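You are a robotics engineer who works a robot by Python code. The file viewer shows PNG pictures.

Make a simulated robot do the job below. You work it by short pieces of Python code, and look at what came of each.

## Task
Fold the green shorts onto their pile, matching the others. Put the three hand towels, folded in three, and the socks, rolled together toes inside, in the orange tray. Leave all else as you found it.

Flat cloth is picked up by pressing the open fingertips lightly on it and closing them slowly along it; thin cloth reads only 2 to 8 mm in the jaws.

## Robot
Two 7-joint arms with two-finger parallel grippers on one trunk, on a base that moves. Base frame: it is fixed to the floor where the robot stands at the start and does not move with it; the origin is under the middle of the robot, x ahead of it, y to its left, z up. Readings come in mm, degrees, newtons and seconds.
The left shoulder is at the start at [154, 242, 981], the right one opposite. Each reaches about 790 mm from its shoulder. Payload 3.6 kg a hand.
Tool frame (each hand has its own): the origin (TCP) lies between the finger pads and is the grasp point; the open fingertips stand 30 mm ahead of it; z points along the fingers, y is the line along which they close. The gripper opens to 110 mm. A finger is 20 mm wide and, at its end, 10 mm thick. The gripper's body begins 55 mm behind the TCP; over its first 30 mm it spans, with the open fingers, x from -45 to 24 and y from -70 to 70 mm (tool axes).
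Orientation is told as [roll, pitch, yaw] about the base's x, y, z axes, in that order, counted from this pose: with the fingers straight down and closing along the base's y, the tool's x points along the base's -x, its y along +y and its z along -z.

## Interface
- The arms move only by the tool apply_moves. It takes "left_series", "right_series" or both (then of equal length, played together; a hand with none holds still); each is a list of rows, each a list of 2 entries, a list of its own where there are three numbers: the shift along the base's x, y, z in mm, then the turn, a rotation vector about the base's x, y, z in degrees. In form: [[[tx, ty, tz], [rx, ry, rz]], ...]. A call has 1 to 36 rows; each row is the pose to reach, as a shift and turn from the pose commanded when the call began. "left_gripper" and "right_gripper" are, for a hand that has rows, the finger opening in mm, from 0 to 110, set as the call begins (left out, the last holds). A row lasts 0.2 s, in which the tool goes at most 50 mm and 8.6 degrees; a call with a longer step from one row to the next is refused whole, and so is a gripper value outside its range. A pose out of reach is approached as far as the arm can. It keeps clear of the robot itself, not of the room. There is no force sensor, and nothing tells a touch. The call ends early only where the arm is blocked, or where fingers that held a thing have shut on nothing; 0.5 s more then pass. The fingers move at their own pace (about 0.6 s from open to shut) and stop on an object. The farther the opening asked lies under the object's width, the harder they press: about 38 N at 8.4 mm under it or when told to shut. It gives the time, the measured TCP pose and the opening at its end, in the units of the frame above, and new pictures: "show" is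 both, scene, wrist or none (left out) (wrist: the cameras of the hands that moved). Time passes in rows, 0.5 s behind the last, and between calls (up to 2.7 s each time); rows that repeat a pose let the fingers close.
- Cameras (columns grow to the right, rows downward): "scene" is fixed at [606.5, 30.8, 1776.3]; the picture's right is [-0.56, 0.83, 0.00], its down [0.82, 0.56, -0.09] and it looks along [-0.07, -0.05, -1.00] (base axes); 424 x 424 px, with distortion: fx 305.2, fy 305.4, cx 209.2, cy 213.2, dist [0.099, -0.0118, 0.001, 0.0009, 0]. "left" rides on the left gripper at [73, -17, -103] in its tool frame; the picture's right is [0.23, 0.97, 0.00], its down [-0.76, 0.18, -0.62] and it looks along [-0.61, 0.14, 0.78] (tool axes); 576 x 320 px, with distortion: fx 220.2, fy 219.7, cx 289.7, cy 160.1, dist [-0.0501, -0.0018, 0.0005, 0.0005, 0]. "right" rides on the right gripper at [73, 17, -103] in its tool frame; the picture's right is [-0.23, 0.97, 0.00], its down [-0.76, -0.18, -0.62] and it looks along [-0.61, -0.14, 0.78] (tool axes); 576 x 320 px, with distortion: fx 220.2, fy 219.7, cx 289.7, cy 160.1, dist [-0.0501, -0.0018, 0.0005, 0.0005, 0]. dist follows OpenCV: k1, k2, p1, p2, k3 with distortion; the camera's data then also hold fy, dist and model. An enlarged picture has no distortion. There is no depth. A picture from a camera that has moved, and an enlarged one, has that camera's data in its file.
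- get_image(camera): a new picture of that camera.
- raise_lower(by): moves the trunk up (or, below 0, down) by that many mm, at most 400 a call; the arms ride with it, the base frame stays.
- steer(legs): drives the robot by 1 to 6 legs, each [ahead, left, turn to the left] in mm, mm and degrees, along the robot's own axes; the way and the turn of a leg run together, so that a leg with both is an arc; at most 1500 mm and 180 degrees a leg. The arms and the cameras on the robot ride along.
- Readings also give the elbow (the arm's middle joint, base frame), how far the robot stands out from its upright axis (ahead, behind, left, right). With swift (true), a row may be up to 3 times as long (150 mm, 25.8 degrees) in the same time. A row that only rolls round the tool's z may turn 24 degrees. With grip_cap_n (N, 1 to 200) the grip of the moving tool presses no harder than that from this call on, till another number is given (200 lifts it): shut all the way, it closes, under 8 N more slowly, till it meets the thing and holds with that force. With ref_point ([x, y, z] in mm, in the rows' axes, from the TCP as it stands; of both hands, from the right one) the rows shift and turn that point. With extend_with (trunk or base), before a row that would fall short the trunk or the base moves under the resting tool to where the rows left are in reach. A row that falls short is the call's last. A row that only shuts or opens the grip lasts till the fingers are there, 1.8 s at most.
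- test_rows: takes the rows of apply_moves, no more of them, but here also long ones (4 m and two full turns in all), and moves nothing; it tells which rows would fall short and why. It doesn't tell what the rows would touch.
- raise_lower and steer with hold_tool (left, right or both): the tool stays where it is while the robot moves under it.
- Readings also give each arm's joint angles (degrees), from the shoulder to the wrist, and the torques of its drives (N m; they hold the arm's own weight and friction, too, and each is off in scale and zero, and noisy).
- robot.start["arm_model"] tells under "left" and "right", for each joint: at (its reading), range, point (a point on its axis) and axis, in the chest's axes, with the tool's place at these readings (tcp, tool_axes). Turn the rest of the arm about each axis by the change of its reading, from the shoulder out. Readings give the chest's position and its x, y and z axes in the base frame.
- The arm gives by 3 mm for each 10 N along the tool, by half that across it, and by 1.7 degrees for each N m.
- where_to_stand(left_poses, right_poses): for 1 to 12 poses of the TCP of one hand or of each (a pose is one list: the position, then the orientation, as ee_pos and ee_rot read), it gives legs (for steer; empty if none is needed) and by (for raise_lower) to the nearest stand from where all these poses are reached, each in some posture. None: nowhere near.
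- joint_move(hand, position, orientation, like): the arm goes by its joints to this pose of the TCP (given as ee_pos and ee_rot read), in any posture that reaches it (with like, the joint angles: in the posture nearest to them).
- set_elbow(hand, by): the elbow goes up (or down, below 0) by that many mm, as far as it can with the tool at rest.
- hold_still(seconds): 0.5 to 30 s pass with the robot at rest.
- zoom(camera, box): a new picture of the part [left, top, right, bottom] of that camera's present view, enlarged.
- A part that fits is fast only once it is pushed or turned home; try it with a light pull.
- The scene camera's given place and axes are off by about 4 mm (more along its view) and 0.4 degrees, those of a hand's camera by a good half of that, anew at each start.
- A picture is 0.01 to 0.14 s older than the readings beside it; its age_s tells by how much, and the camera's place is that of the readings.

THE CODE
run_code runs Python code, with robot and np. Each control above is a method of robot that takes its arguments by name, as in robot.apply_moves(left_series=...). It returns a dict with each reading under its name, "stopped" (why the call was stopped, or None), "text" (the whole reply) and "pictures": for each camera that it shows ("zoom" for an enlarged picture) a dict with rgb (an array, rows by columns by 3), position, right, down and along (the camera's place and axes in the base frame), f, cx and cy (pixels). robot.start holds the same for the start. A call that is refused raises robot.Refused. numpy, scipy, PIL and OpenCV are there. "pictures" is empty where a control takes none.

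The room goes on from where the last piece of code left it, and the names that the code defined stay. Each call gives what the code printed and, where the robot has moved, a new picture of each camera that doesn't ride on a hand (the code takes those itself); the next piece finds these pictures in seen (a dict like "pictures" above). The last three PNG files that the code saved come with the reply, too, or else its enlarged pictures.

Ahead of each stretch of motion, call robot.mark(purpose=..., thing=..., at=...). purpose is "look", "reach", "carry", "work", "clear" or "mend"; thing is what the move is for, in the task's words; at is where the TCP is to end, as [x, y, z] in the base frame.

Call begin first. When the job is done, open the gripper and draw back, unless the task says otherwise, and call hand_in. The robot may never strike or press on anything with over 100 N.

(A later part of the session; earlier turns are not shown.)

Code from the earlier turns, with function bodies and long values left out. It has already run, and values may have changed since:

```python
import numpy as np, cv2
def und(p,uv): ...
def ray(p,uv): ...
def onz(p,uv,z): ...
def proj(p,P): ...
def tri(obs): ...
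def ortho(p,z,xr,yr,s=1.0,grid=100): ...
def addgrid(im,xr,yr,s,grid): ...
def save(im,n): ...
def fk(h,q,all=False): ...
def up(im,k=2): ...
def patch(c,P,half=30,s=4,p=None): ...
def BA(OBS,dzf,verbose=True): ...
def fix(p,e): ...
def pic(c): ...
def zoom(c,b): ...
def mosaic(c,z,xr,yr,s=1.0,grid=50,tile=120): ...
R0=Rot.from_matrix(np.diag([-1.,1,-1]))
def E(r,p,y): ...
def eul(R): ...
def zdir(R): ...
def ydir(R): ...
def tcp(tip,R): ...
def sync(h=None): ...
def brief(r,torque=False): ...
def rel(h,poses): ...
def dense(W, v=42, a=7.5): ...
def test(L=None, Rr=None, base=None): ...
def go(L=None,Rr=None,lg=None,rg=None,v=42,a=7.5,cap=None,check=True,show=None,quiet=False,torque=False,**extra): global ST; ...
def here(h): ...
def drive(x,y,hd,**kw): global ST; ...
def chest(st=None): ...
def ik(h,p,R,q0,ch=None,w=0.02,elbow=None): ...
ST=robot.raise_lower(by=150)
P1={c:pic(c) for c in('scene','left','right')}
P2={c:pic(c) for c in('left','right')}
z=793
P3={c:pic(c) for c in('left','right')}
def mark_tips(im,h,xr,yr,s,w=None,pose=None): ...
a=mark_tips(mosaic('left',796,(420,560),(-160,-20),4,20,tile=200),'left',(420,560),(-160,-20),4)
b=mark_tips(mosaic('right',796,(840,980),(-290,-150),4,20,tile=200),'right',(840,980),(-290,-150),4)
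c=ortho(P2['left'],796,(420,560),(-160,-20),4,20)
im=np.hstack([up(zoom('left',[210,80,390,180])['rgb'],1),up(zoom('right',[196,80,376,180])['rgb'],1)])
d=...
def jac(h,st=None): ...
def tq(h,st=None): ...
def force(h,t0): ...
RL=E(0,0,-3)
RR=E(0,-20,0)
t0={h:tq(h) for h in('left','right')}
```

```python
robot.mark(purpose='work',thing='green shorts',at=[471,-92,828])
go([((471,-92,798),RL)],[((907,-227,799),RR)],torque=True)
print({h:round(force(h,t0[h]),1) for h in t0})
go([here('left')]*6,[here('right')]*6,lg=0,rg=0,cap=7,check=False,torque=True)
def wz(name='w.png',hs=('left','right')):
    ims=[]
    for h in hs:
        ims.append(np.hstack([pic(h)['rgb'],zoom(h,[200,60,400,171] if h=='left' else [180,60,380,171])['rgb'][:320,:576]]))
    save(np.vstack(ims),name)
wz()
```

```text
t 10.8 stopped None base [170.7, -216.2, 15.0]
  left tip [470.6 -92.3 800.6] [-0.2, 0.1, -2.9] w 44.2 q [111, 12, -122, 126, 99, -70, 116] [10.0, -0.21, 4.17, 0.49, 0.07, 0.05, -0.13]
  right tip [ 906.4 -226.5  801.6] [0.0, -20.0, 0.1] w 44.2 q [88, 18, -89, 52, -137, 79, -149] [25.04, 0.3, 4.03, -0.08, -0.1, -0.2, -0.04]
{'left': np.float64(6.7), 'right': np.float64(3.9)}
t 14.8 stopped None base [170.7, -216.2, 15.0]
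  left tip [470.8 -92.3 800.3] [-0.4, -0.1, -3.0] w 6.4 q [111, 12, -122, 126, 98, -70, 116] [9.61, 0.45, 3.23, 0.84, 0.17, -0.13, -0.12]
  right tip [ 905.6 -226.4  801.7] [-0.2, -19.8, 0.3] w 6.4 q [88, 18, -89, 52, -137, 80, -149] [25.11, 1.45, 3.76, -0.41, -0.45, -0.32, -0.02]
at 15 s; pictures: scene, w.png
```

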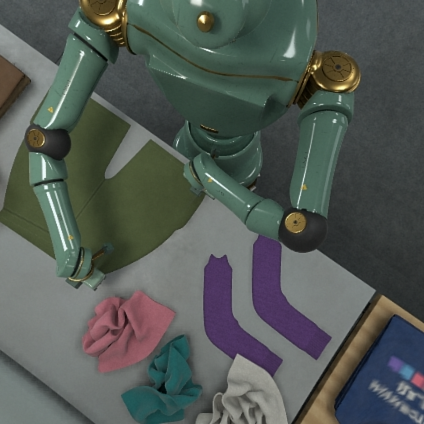

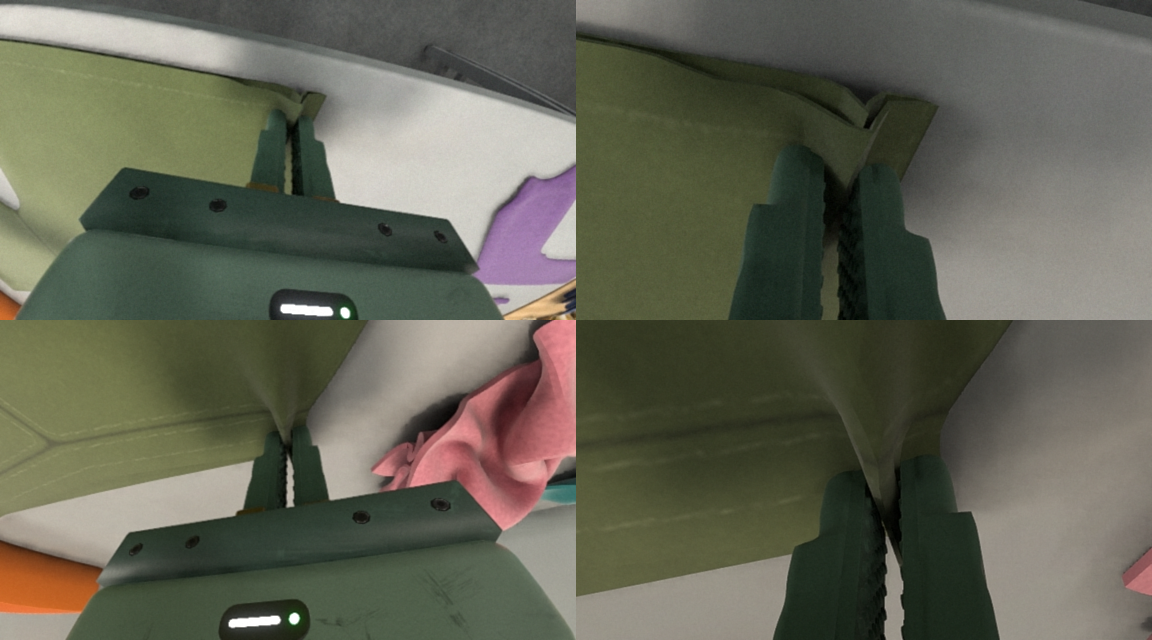

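```python
ZT=797
save(mosaic('scene',800,(400,1000),(-900,0),1.4,50,tile=150),'b.png')
b0=(170.7,-216.2,15)
def ride(p,R,b0,b1):
    T=E(0,0,b1[2]-b0[2]); return T.apply(np.array(p,float)-[b0[0],b0[1],0])+[b1[0],b1[1],0],T*R
for b1 in[(185,-750,40),(175,-730,36),(170,-700,30)]:
  for rl,pl in((0,10),(15,15)):
    L1=((478,-160,925),E(0,8,-12)); R1=((910,-266,872),E(0,-20,-8))
    L2=ride(*L1,b0,b1); R2=ride(*R1,b0,b1); print(b1,L2[0].round(),R2[0].round())
    print(test([L1,L2,((464,-630,812),E(rl,pl,0)),((464,-690,812),E(0,pl,0))],[R1,R2,((897,-508,812),E(20,-15,0)),((897,-570,812),E(10,-15,0))],[b0,b1,b1,b1])[:500])
```

```text
(185, -750, 40) [ 440. -569.  925.] [ 876. -483.  872.]
every row is in reach
(185, -750, 40) [ 440. -569.  925.] [ 876. -483.  872.]
every row is in reach
(175, -730, 36) [ 442. -567.  925.] [ 883. -512.  872.]
every row is in reach
(175, -730, 36) [ 442. -567.  925.] [ 883. -512.  872.]
every row is in reach
(170, -700, 30) [ 452. -566.  925.] [ 897. -557.  872.]
every row is in reach
(170, -700, 30) [ 452. -566.  925.] [ 897. -557.  872.]
every row is in reach
at 15 s; pictures: scene, b.png
```

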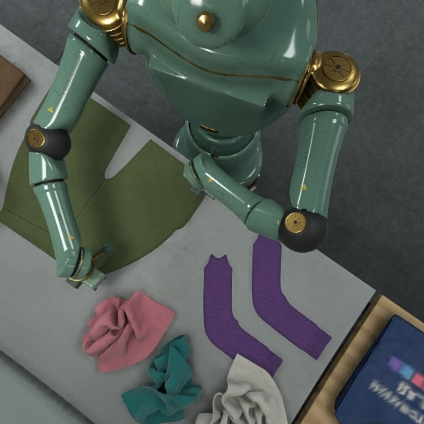

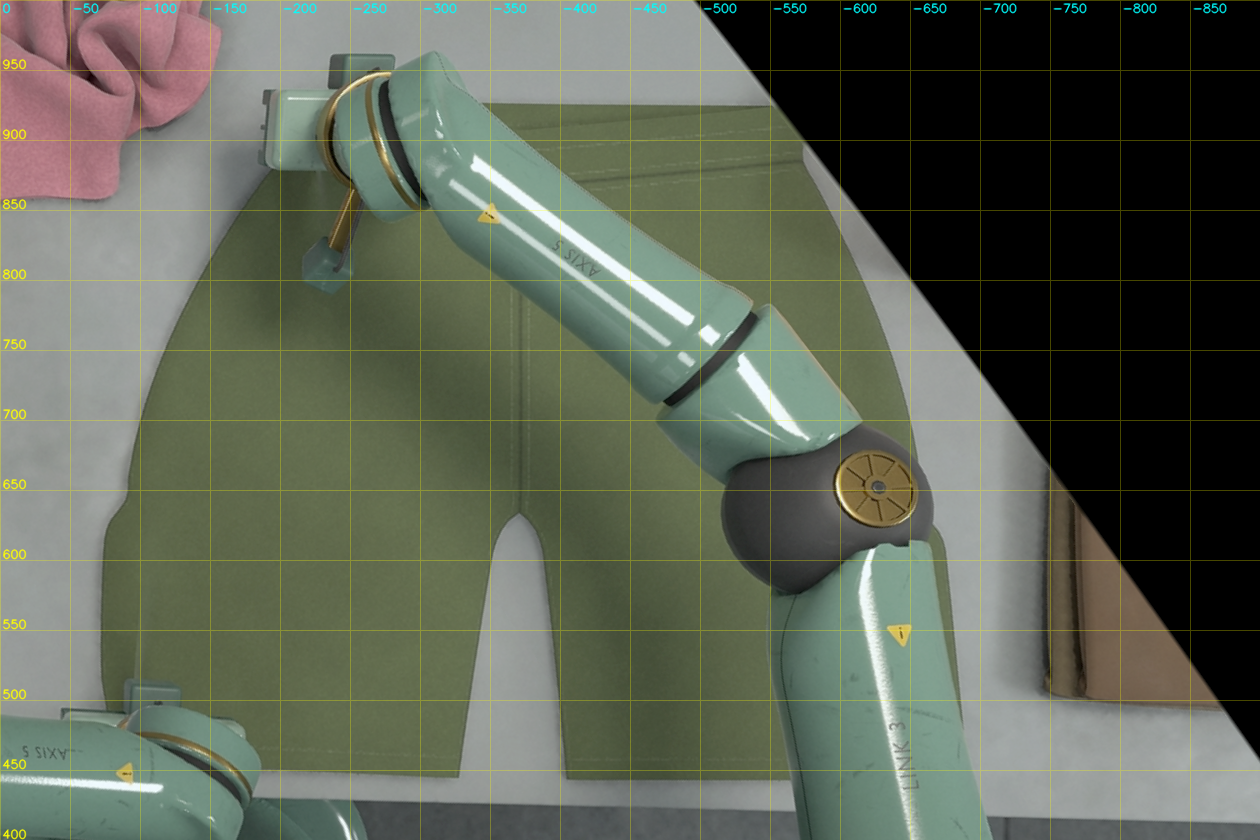

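```python
robot.mark(purpose='work',thing='green shorts',at=[470,-628,842])
go([((474,-104,845),E(0,2,-5)),((486,-160,925),E(0,8,-12))],[((909,-232,830),E(0,-20,-2)),((917,-266,872),E(0,-20,-8))],cap=25,v=25)
wz()
```

```text
t 16.5 stopped None base [170.6, -216.2, 15.0]
  left tip [ 484.8 -160.3  925.3] [-0.2, 8.1, -12.2] w 5.5 q [124, 3, -107, 113, 138, -82, 97] 
  right tip [ 915.8 -265.5  872.5] [0.2, -19.8, -7.9] w 4.5 q [94, 24, -88, 58, -138, 90, -148]
at 17 s; pictures: scene, w.png
```

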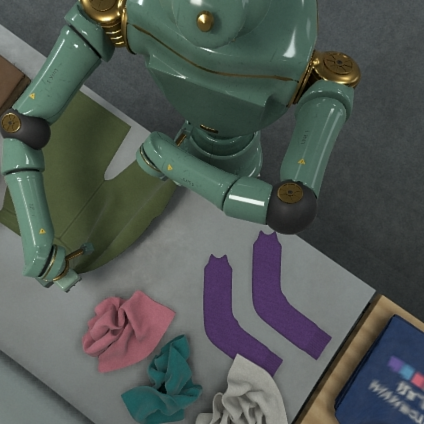

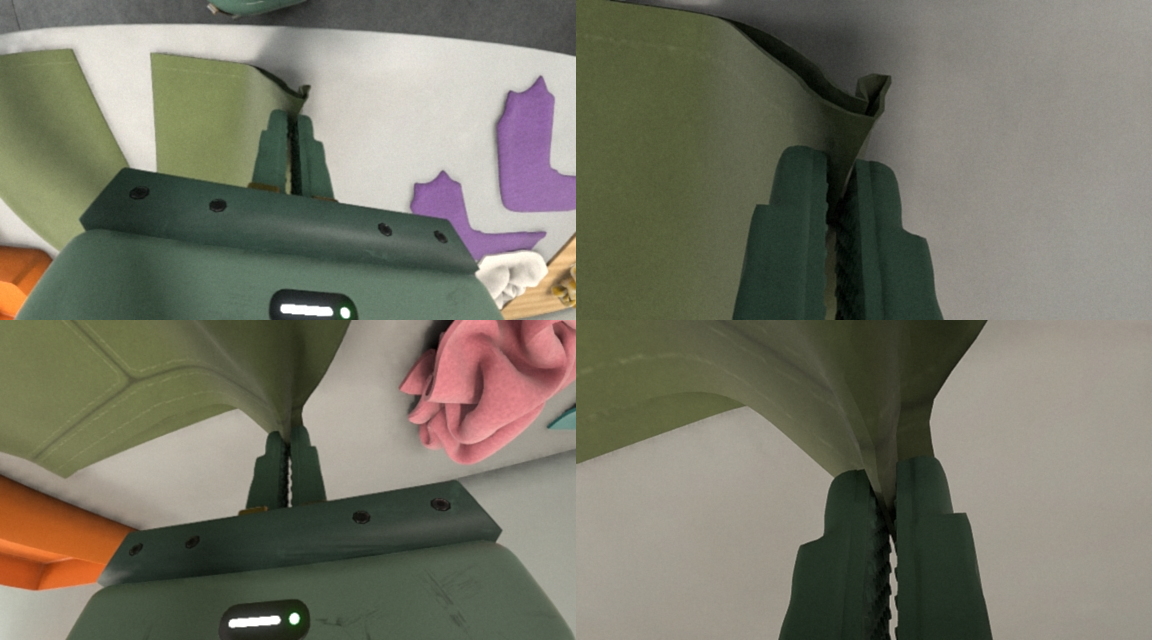

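```python
P4={c:pic(c) for c in('left','right')}
a=ortho(P4['right'],797,(700,1300),(-1000,-400),1.1,50); b=ortho(P4['left'],797,(700,1300),(-1000,-400),1.1,50)
save(np.hstack([a,b]),'a.png')
save(np.hstack([zoom('right',[0,150,200,320])['rgb'],zoom('left',[0,220,120,320])['rgb']]),'b.png')
print('far-left bottom corner',tri([(P4['right'],(140,210)),(P3['right'],(104,229))]),onz(P3['right'],[(104,229),(0,192)],797).round(),onz(P4['right'],[(140,210),(0,166)],797).round())
for zz in(860,880,900): print(zz,onz(P3['right'],[(94,269),(0,256)],zz).round(),onz(P4['right'],[(110,243),(0,225)],zz).round())
```

```text
far-left bottom corner (array([ 990.8, -477.6,  865.9]), array([13.3, 13.3])) [[1162. -682.  797.]
 [ 968. -670.  797.]] [[1111. -670.  797.]
 [ 890. -702.  797.]]
860 [[1261. -802.  860.]
 [1081. -848.  860.]] [[1103. -724.  860.]
 [ 943. -777.  860.]]
880 [[1144. -652.  880.]
 [1010. -686.  880.]] [[1050. -637.  880.]
 [ 918. -681.  880.]]
900 [[1027. -501.  900.]
 [ 938. -524.  900.]] [[ 997. -550.  900.]
 [ 894. -584.  900.]]
at 17 s; pictures: a.png, b.png
```

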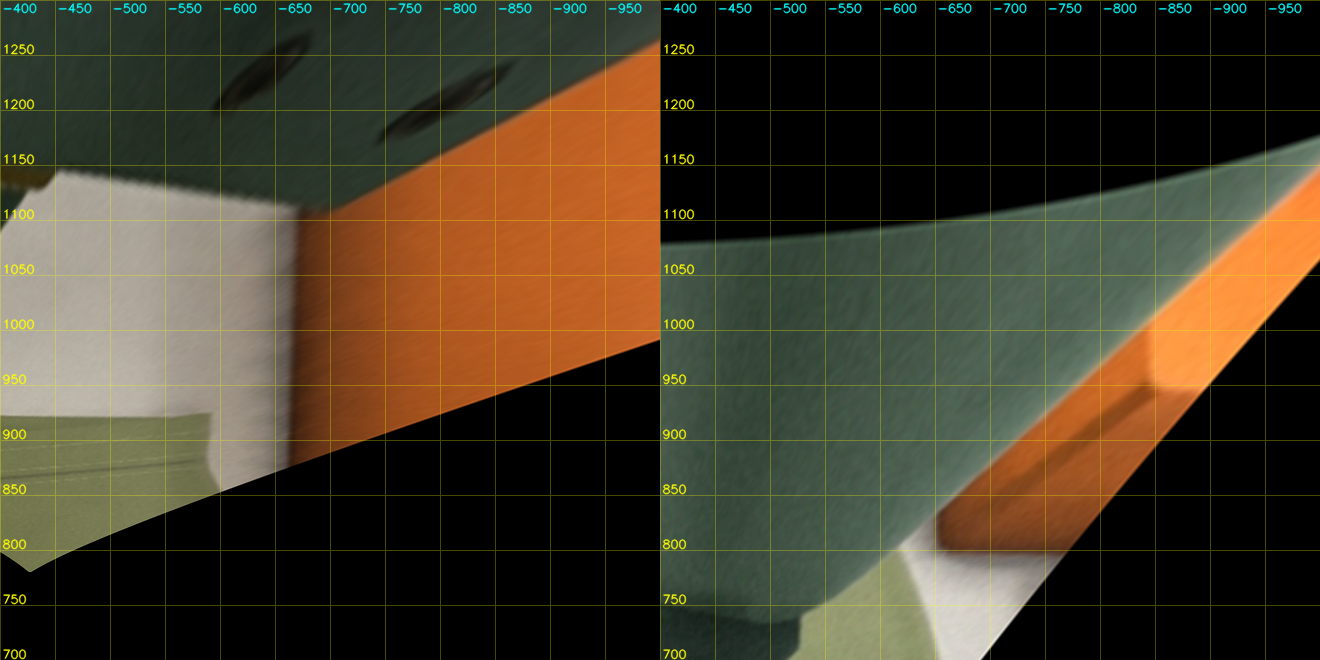

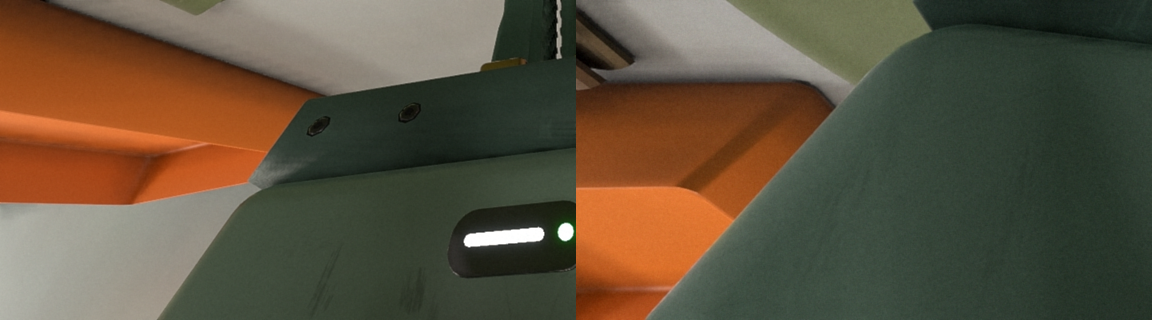

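```python
drive(185,-745,40)
wz()
save(mosaic('scene',800,(400,1000),(-900,0),1.4,50,tile=150),'b.png')
```

```text
t 20.9 stopped None base [185.3, -750.1, 40.7]
  left tip [ 443.6 -558.   925.3] [-0.3, 8.0, 13.7] w 5.3 q [123, 3, -107, 113, 138, -83, 97] 
  right tip [ 876.8 -465.1  872.3] [0.1, -19.8, 18.0] w 4.3 q [94, 24, -88, 57, -138, 90, -148]
at 21 s; pictures: scene, w.png, b.png
```

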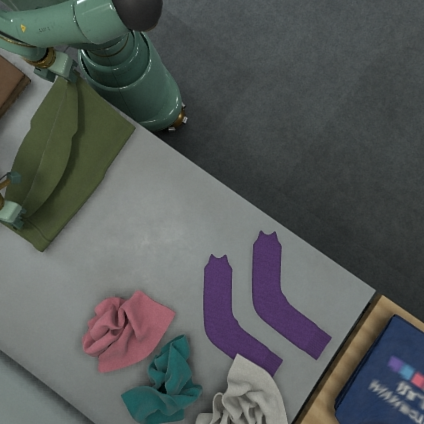

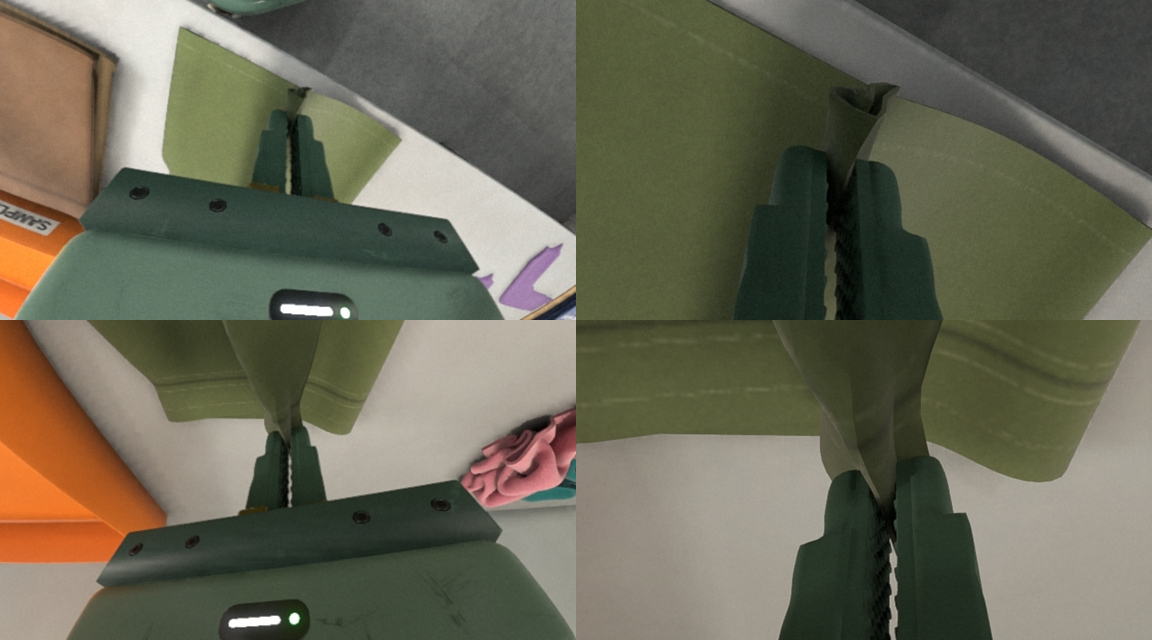

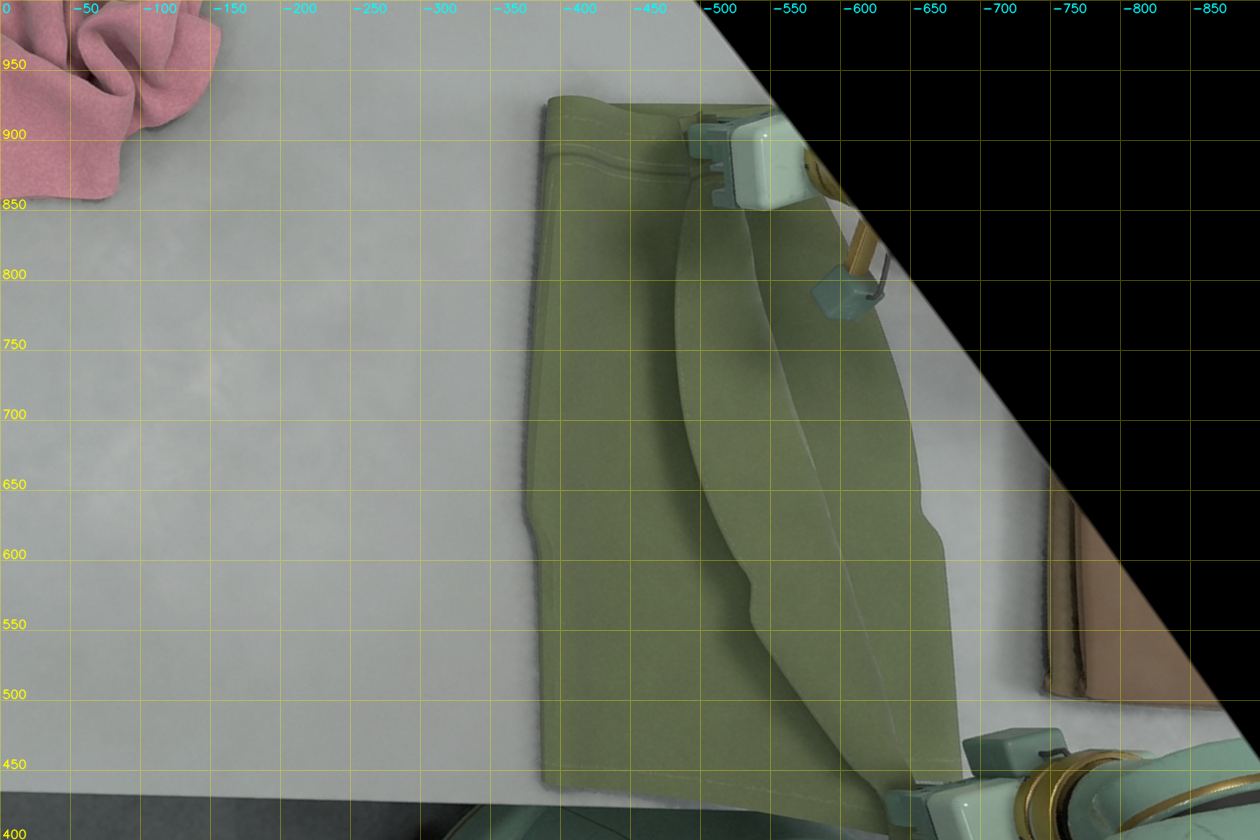

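```python
a=mosaic('left',800,(400,800),(-1100,-330),1.6,50,tile=200)
b=mosaic('right',800,(760,1000),(-1100,-330),1.6,50,tile=200)
save(np.vstack([b,a]),'a.png')
```

```text
at 21 s; pictures: a.png
```

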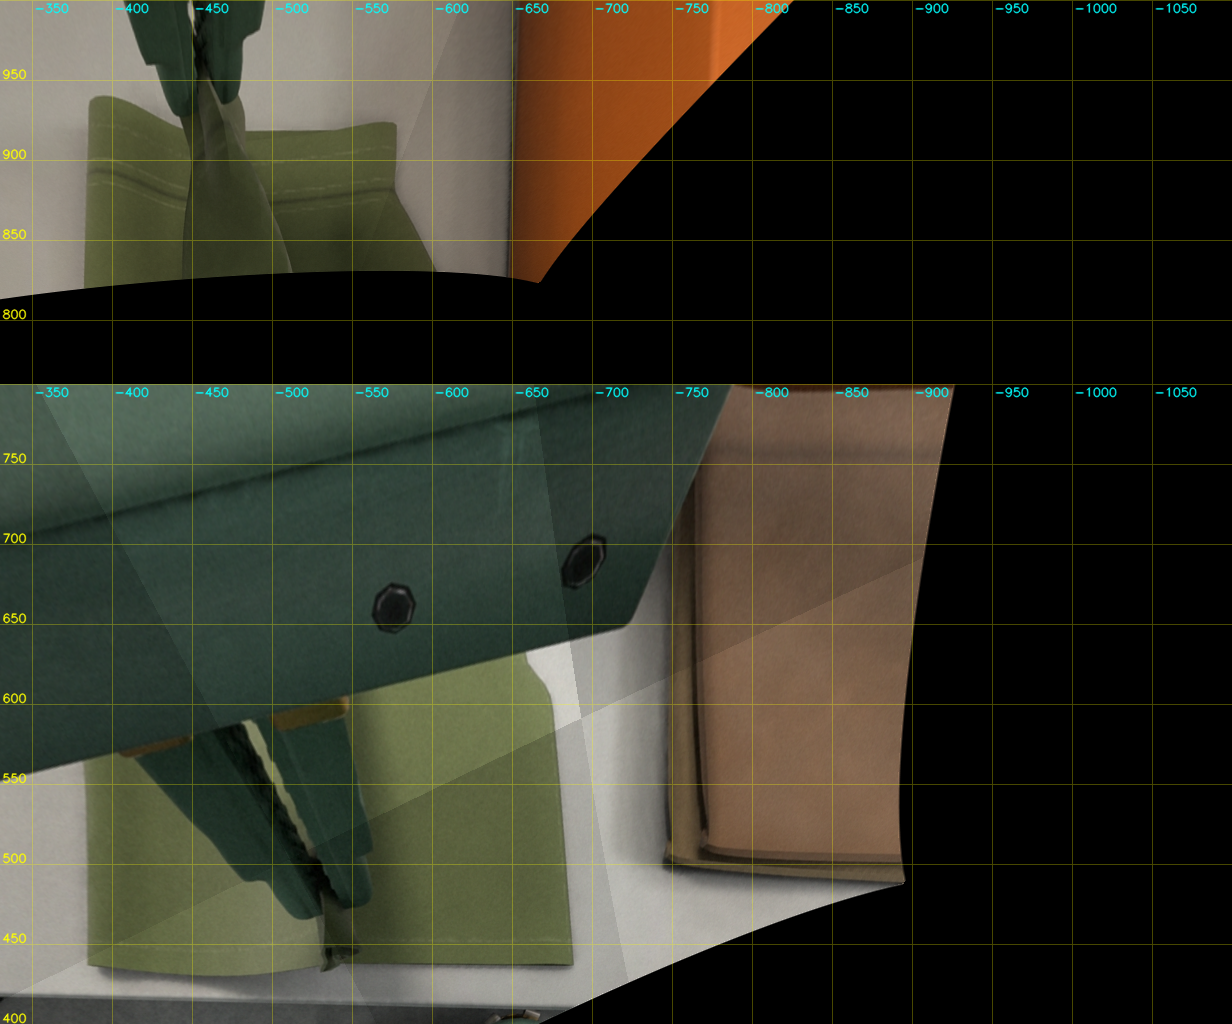

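```python
robot.mark(purpose='work',thing='green shorts',at=[465,-642,840])
go([((455,-610,870),E(15,12,6)),((460,-634,813),E(25,10,0))],[((890,-505,850),E(10,-15,8)),((898,-528,814),E(20,-10,0))],v=22)
wz('w0.png')
robot.mark(purpose='clear',thing='green shorts',at=[465,-660,850])
go([((460,-638,818),E(22,10,0))],[((898,-532,819),E(17,-10,0))],lg=60,rg=56)
wz()
save(mosaic('scene',803,(400,1000),(-900,-200),1.4,50,tile=150),'b.png')
```

```text
NOT RUN: left hand would fall short: row 6, 7 (row 6: the arm would meet the robot's body; short by 16.0 mm and 3.0 degrees; the last pose is in reach with the trunk moved by 50.0 mm; with extend_with the robot looks for a place from which the rows are in reach)
Traceback (most recent call last):
  File "code27", line 3, in <module>
    go([((455,-610,870),E(15,12,6)),((460,-634,813),E(25,10,0))],[((890,-505,850),E(10,-15,8)),((898,-528,814),E(20,-10,0))],v=22)
    ~~^^^^^^^^^^^^^^^^^^^^^^^^^^^^^^^^^^^^^^^^^^^^^^^^^^^^^^^^^^^^^^^^^^^^^^^^^^^^^^^^^^^^^^^^^^^^^^^^^^^^^^^^^^^^^^^^^^^^^^^^^^^^
  File "code12", line 59, in go
    if 'fall short' in t: print('NOT RUN:',t); raise RuntimeError('out of reach')
                                               ^^^^^^^^^^^^^^^^^^^^^^^^^^^^^^^^^^
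RuntimeError: out of reach
at 21 s; pictures: scene
```

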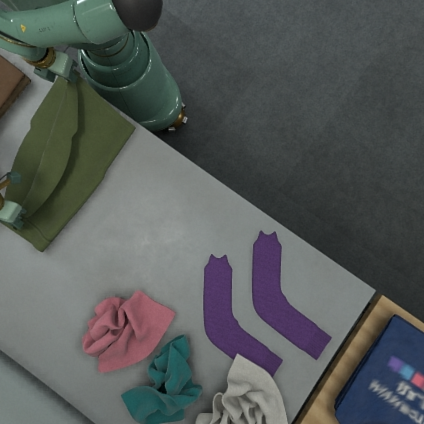

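```python
robot.mark(purpose='work',thing='green shorts',at=[468,-642,840])
go([((455,-610,870),E(10,15,6)),((460,-634,814),E(16,18,0))],[((890,-505,850),E(10,-15,8)),((898,-528,814),E(20,-10,0))],v=22)
wz('w0.png')
robot.mark(purpose='clear',thing='green shorts',at=[468,-645,848])
go([((460,-637,819),E(14,18,0))],[((898,-532,819),E(17,-10,0))],lg=60,rg=56)
wz()
save(mosaic('scene',803,(400,1000),(-900,-200),1.4,50,tile=150),'b.png')
```

```text
t 23.3 stopped None base [185.3, -750.1, 40.7]
  left tip [ 459.6 -634.2  814.6] [16.0, 17.9, 0.1] w 5.3 q [92, -23, -106, 84, 135, -122, 108] 
  right tip [ 897.6 -529.1  814.3] [20.1, -10.1, 0.0] w 4.3 q [80, 40, -73, 65, -127, 74, -139] 
t 24.4 stopped None base [185.3, -750.1, 40.7]
  left tip [ 459.8 -637.9  819.2] [14.2, 17.8, -0.1] w 60.3 q [92, -22, -105, 85, 135, -121, 108] 
  right tip [ 897.8 -532.9  819.5] [17.2, -9.8, 0.0] w 56.1 q [82, 39, -75, 64, -128, 78, -139]
at 24 s; pictures: scene, w0.png, w.png, b.png
```

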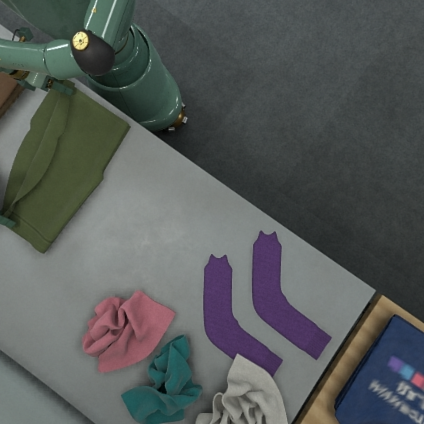

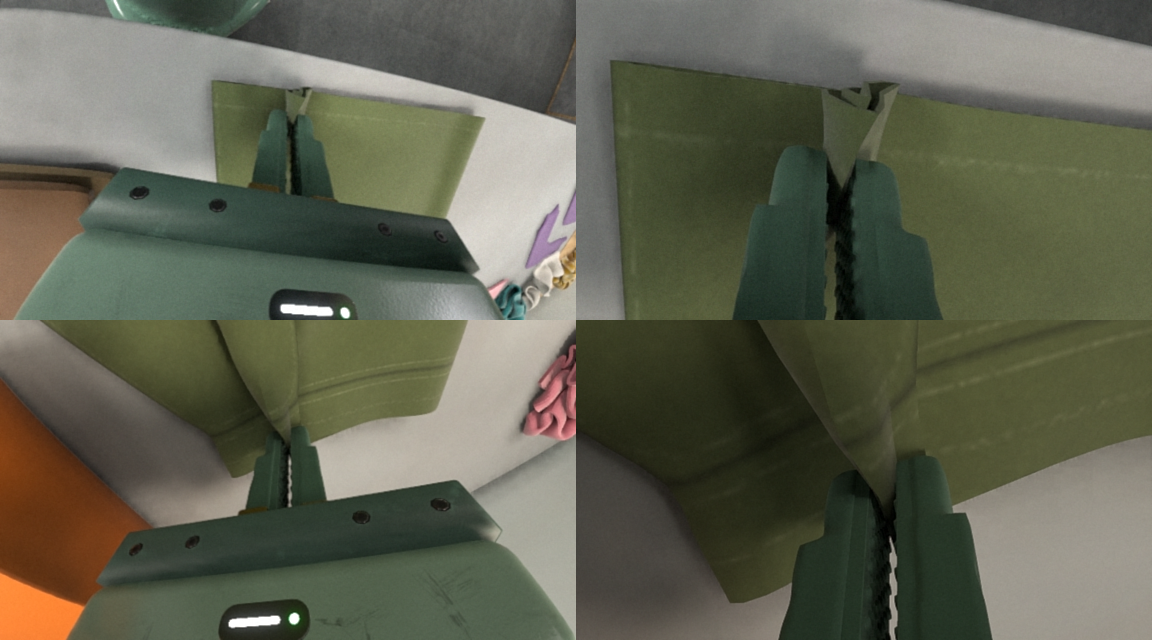

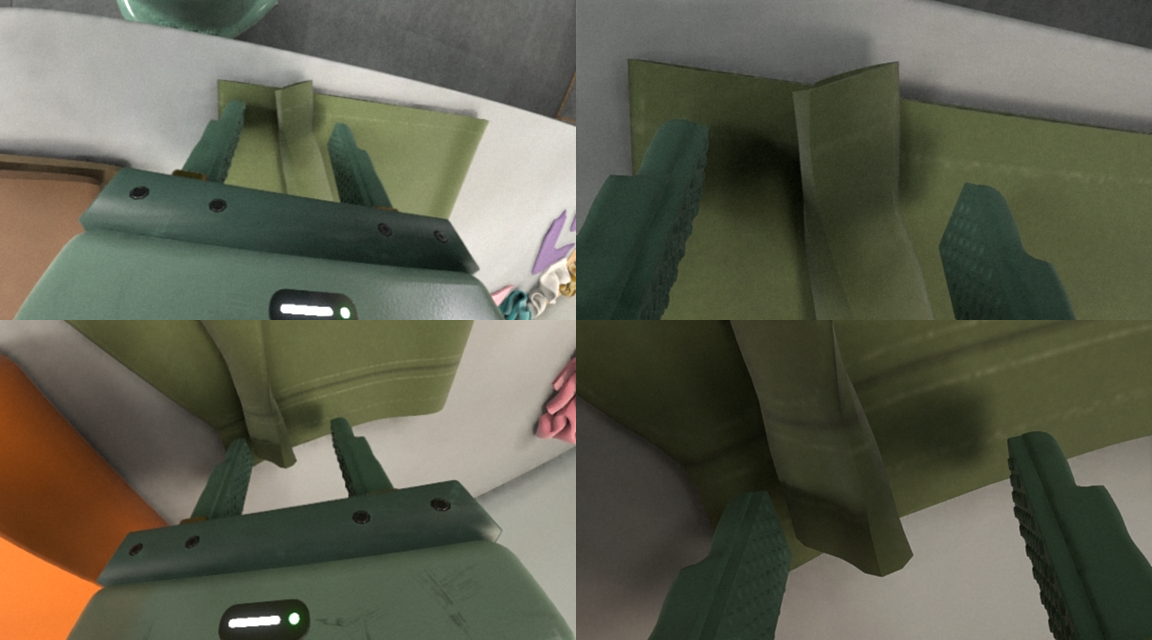

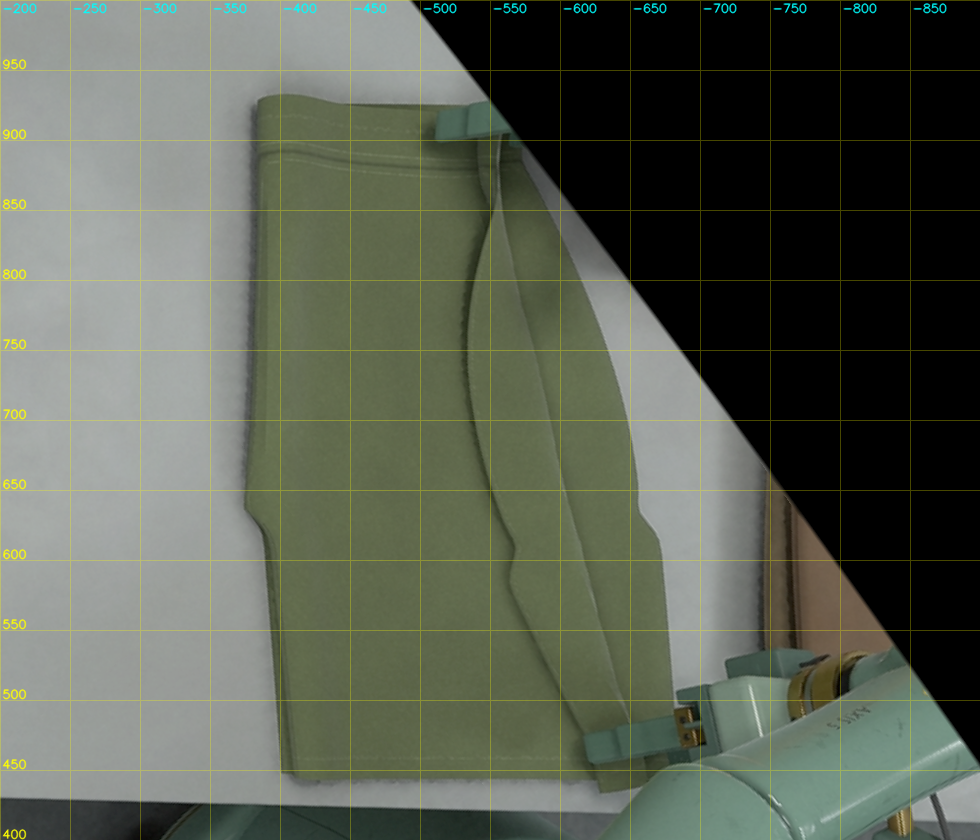

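```python
robot.mark(purpose='work',thing='green shorts',at=[680,-665,850])
Lw=[((462,-636,870),E(8,14,0)),((520,-480,930),E(0,5,-15)),((560,-400,930),E(0,0,-30))]
Rw=[((890,-530,868),E(8,-8,8)),((740,-500,850),E(0,0,70)),((715,-503,807),E(0,0,88))]
go(Lw,Rw,v=40,quiet=True)
go(None,[((700,-580,806),E(0,0,90),22),((688,-655,806),E(0,0,90),22),((680,-672,850),E(0,0,90),30)])
wz(hs=('right',))
save(mosaic('scene',803,(400,1000),(-900,-200),1.4,50,tile=150),'b.png')
```

```text
NOT RUN: right hand would fall short: row 9, 10, 11, 12, 13, 14 (row 9: joint 7 at its end (1 is at the shoulder); short by 12.0 mm and 5.0 degrees; another posture of the arm reaches the last pose; with extend_with the robot looks for a place from which the rows are in reach)
Traceback (most recent call last):
  File "code29", line 5, in <module>
    go(Lw,Rw,v=40,quiet=True)
    ~~^^^^^^^^^^^^^^^^^^^^^^^
  File "code12", line 59, in go
    if 'fall short' in t: print('NOT RUN:',t); raise RuntimeError('out of reach')
                                               ^^^^^^^^^^^^^^^^^^^^^^^^^^^^^^^^^^
RuntimeError: out of reach
at 24 s; pictures: scene
```

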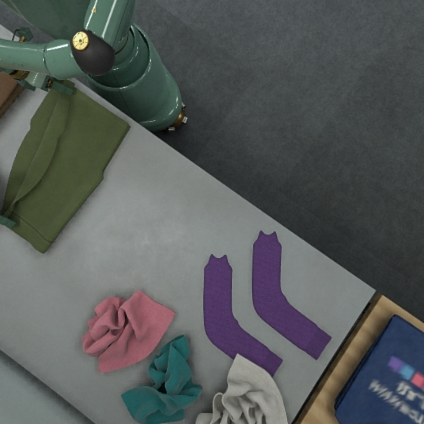

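```python
robot.mark(purpose='work',thing='green shorts',at=[680,-672,880])
Lw=[((462,-636,870),E(8,14,0)),((520,-400,940),E(0,5,-25)),((560,-300,940),E(0,0,-45))]
Rw=[((890,-530,868),E(8,-8,-8)),((740,-500,850),E(0,0,-72)),((715,-503,807),E(0,0,-90))]
go(Lw,Rw,v=40,quiet=True)
go(None,[((700,-580,806),E(0,0,-90),22),((688,-655,806),E(0,0,-90),22),((680,-672,850),E(0,0,-90),30)])
wz(hs=('right',))
save(mosaic('scene',803,(400,1000),(-900,-200),1.4,50,tile=150),'b.png')
```

```text
t 30.3 stopped None base [185.3, -750.1, 40.7]
  left tip [ 559.9 -300.4  939.8] [-0.1, 0.0, -45.0] w 60.3 q [88, 16, -62, 76, 125, -140, 22] 
  right tip [ 679.8 -672.3  850.6] [0.2, 0.2, -90.2] w 56.1 q [74, 60, -70, 122, -141, 114, -27]
at 30 s; pictures: scene, w.png, b.png
```

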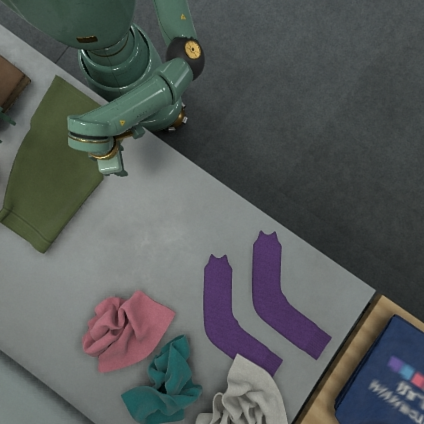

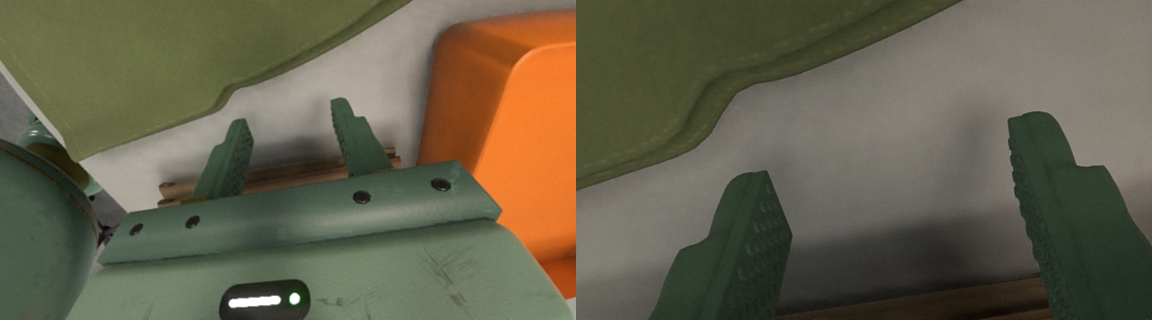

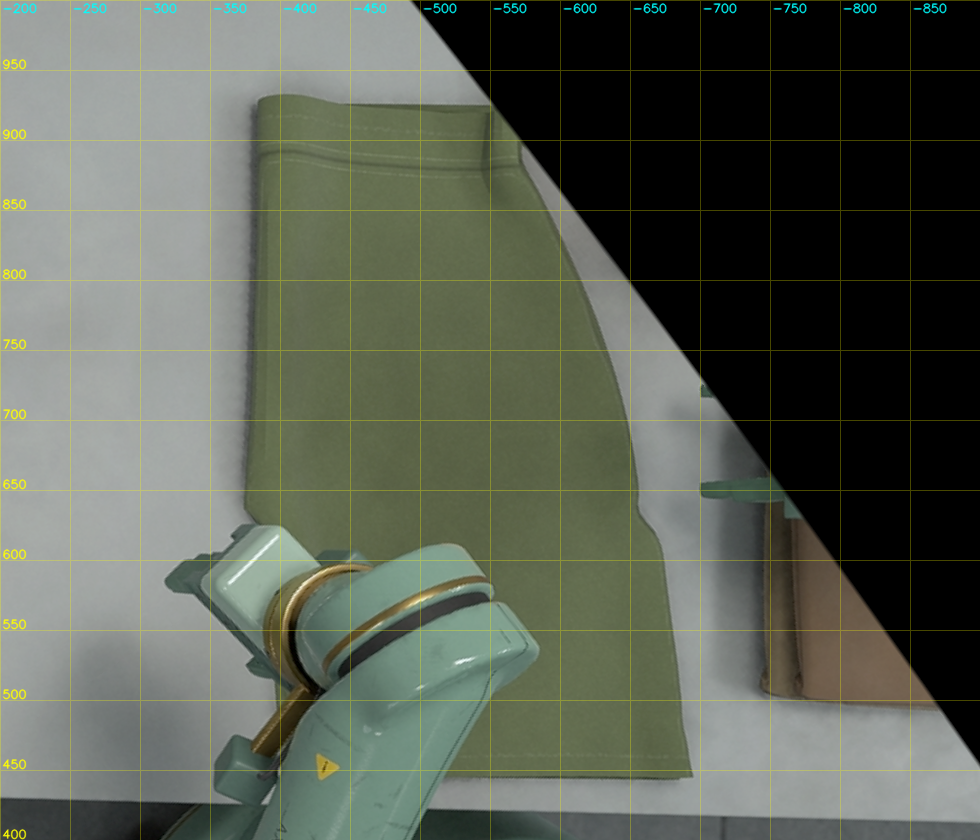

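```python
robot.mark(purpose='reach',thing='green shorts',at=[652,-405,831])
RY=E(0,0,-90)
print(test([((652,-405,801),RY),((652,-405,1000),RY),((640,-400,1120),E(0,-25,0)*RY)],[((652,-632,799),RY),((652,-632,1000),RY),((640,-627,1120),E(0,-25,0)*RY)]))
go([((648,-400,850),E(0,0,-87)),((652,-405,812),RY),((652,-405,801),RY,6)],[((656,-636,845),RY),((652,-632,810),RY),((652,-632,799),RY,6)],lg=58,rg=58,torque=True)
wz()
```

```text
every row is in reach
t 32.5 stopped None base [185.3, -750.1, 40.7]
  left tip [ 652. -406.  802.] [0.2, -0.1, -90.1] w 57.3 q [75, -12, -58, 45, 84, -117, -44] [15.84, -3.08, 2.97, 4.45, 0.1, -0.17, -0.11]
  right tip [ 651.9 -632.6  801.2] [0.1, 0.1, -90.1] w 56.1 q [70, 50, -74, 118, -148, 111, -21] [14.5, 2.54, 4.56, 0.73, 0.0, -0.16, 0.02]
at 33 s; pictures: scene, w.png
```

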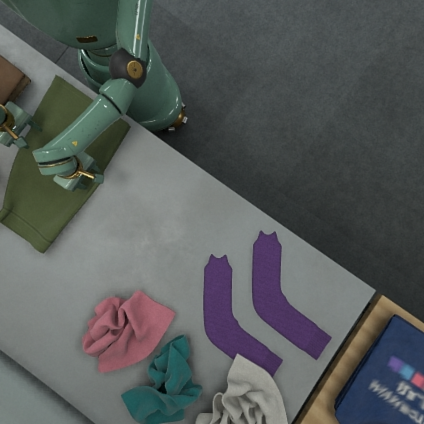

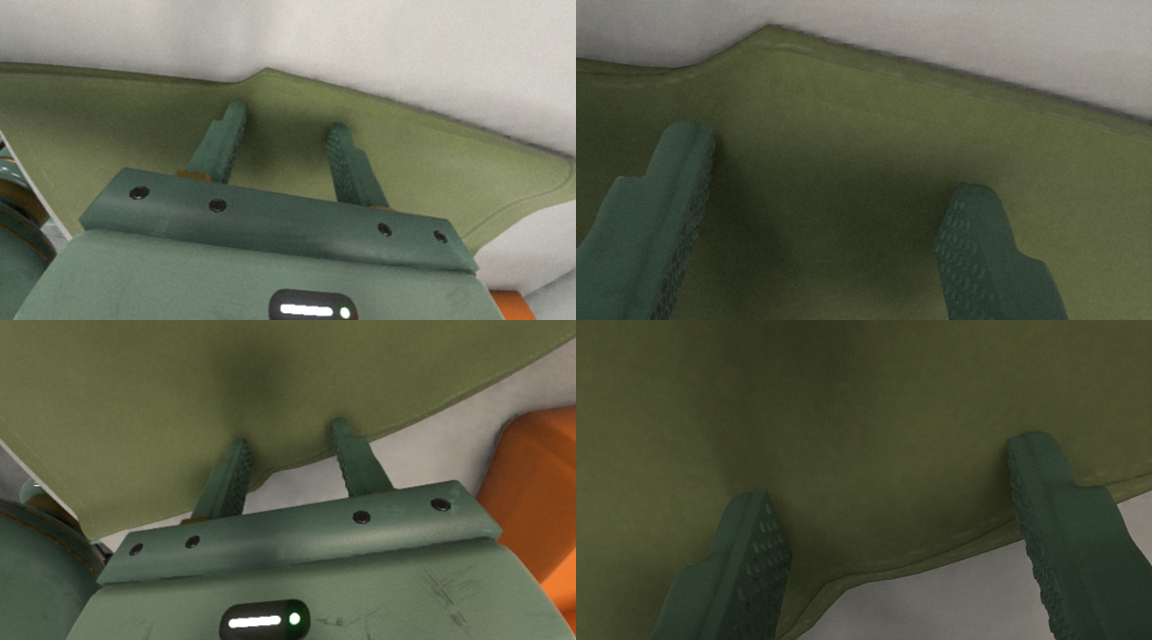

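```python
robot.mark(purpose='work',thing='green shorts',at=[652,-405,830])
go([((652,-405,799),RY),((652,-405,799),RY)],[((652,-632,798.5),RY),((652,-632,798.5),RY)],lg=0,rg=0,cap=7.5,check=False,torque=True)
wz()
```

```text
t 35.0 stopped None base [185.3, -750.1, 40.7]
  left tip [ 650.9 -406.1  800.9] [0.2, 0.1, -90.1] w 27.3 q [75, -12, -58, 46, 84, -117, -44] [14.02, -2.67, 2.43, 3.61, 0.06, -0.34, -0.11]
  right tip [ 652.  -632.1  800.7] [0.1, 0.3, -90.2] w 26.5 q [69, 50, -73, 118, -148, 111, -21] [14.05, 2.79, 3.99, 0.74, 0.05, 0.08, 0.0]
at 35 s; pictures: scene, w.png
```

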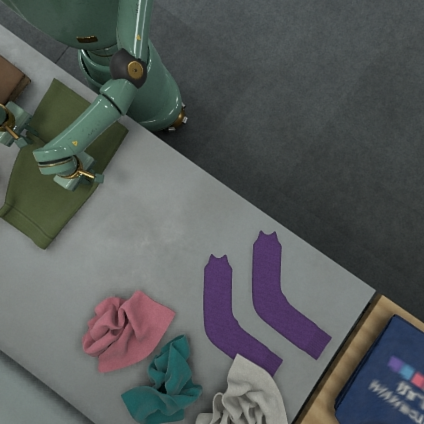

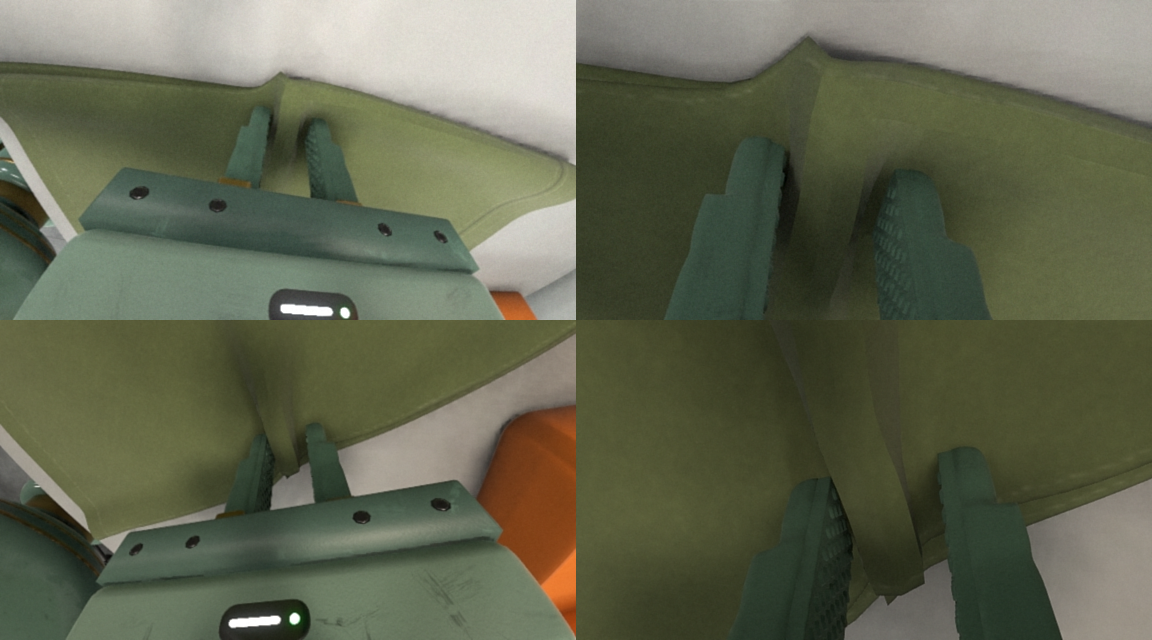

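```python
go([here('left')],[here('right')],cap=30,check=False,torque=True)
wz()
```

```text
t 37.0 stopped None base [185.3, -750.1, 40.7]
  left tip [ 651.7 -406.1  800.7] [0.2, 0.1, -90.1] w 12.0 q [75, -12, -58, 46, 84, -117, -44] [15.02, -3.22, 2.76, 3.64, 0.0, -0.13, -0.12]
  right tip [ 651.2 -632.5  801. ] [0.1, -0.1, -90.1] w 11.5 q [69, 50, -74, 118, -148, 112, -21] [15.4, 2.36, 4.1, 0.61, -0.24, -0.11, -0.01]
at 37 s; pictures: scene, w.png
```

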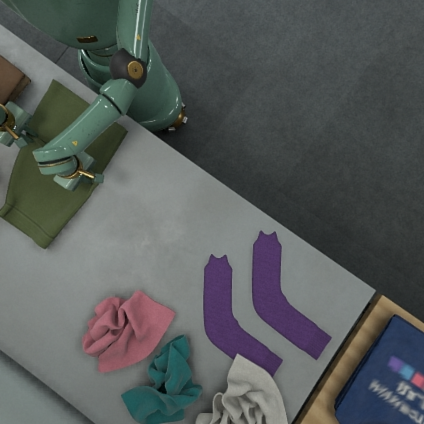

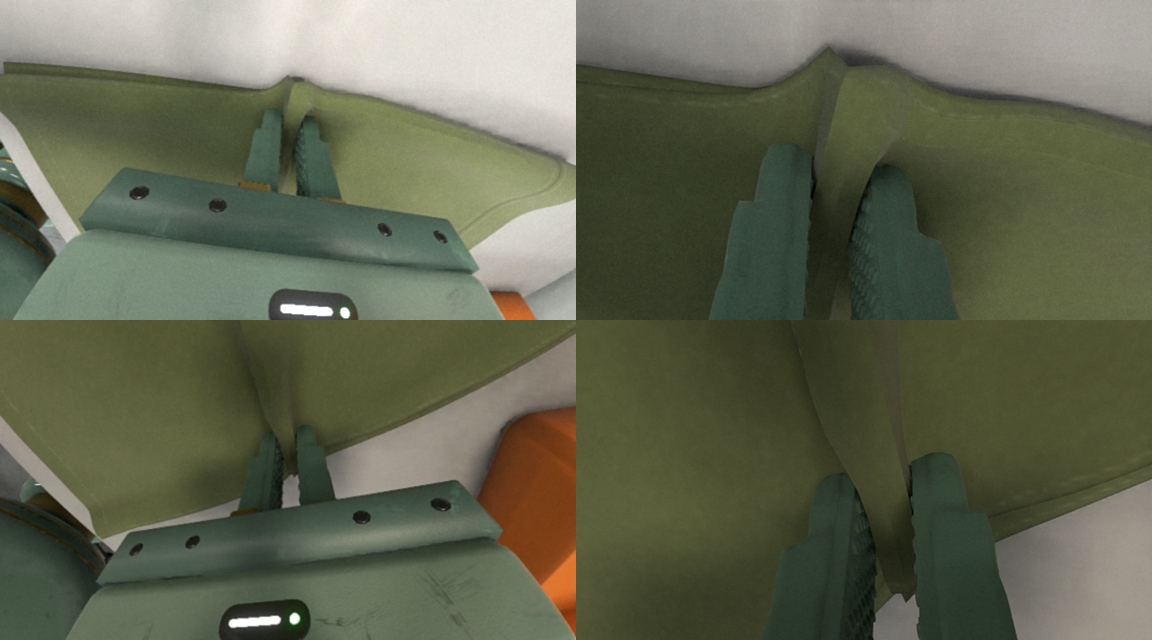

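```python
robot.mark(purpose='carry',thing='green shorts',at=[640,-795,1140])
Rh=E(0,0,40.7)*E(0,-25,0)*RY; Rm=E(0,0,10)*E(0,-12,0)*RY
go([((652,-405,860),RY,25),((652,-405,960),E(0,-6,0)*RY),((630,-385,1075),Rm),((566,-273,1110),Rh)],[((652,-632,860),RY,25),((652,-632,960),E(0,-6,0)*RY),((669,-608,1075),Rm),((714,-445,1110),Rh)],v=36)
wz()
```

```text
t 40.6 stopped None base [185.3, -750.1, 40.7]
  left tip [ 566.8 -273.8 1109.6] [24.8, 0.2, -49.2] w 3.6 q [106, 22, -63, 89, 122, -137, 21] 
  right tip [ 714.4 -445.1 1110. ] [25.2, -0.2, -49.4] w 9.7 q [117, 26, -80, 89, -139, 118, -68]
at 41 s; pictures: scene, w.png
```

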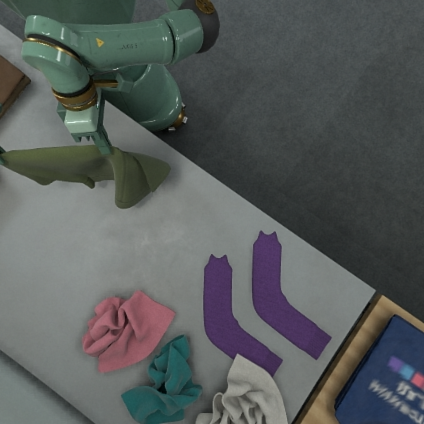

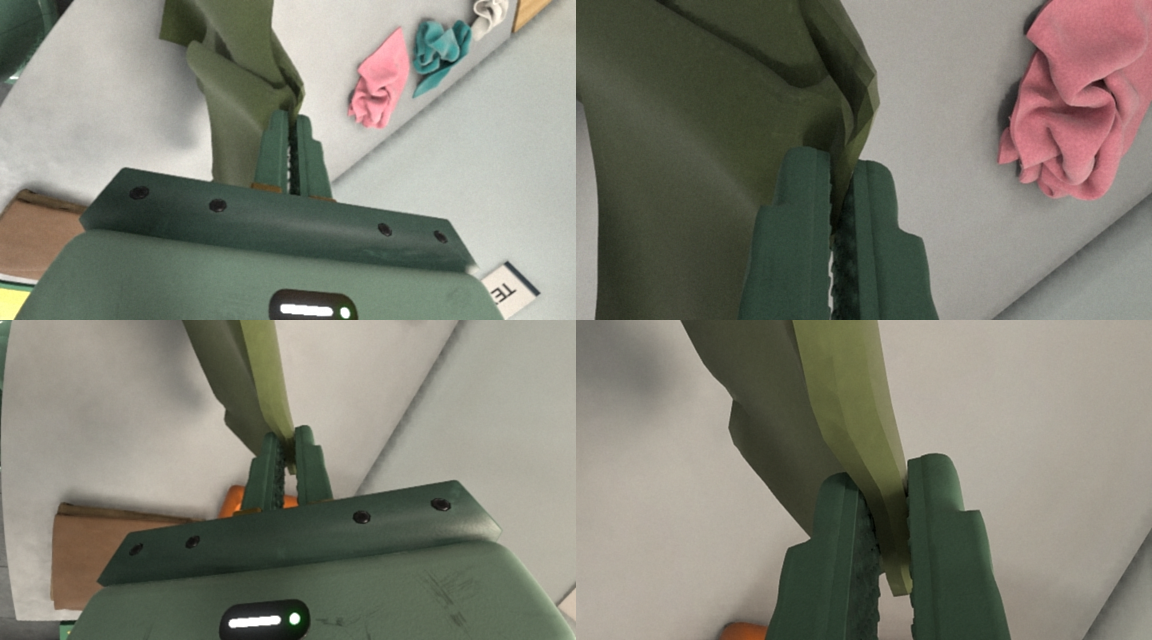

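```python
z1=zoom('scene',[0,100,190,230])['rgb']; save(up((255*(z1/255.)**0.6).astype(np.uint8),2),'z0.png')
def br(im,g=0.65): return (255*(im/255.)**g).astype(np.uint8)
save(np.vstack([up(br(zoom('left',[100,0,420,178])['rgb'])),up(br(zoom('right',[100,0,420,178])['rgb']))]),'z1.png')
```

```text
at 44 s; pictures: z0.png, z1.png
```

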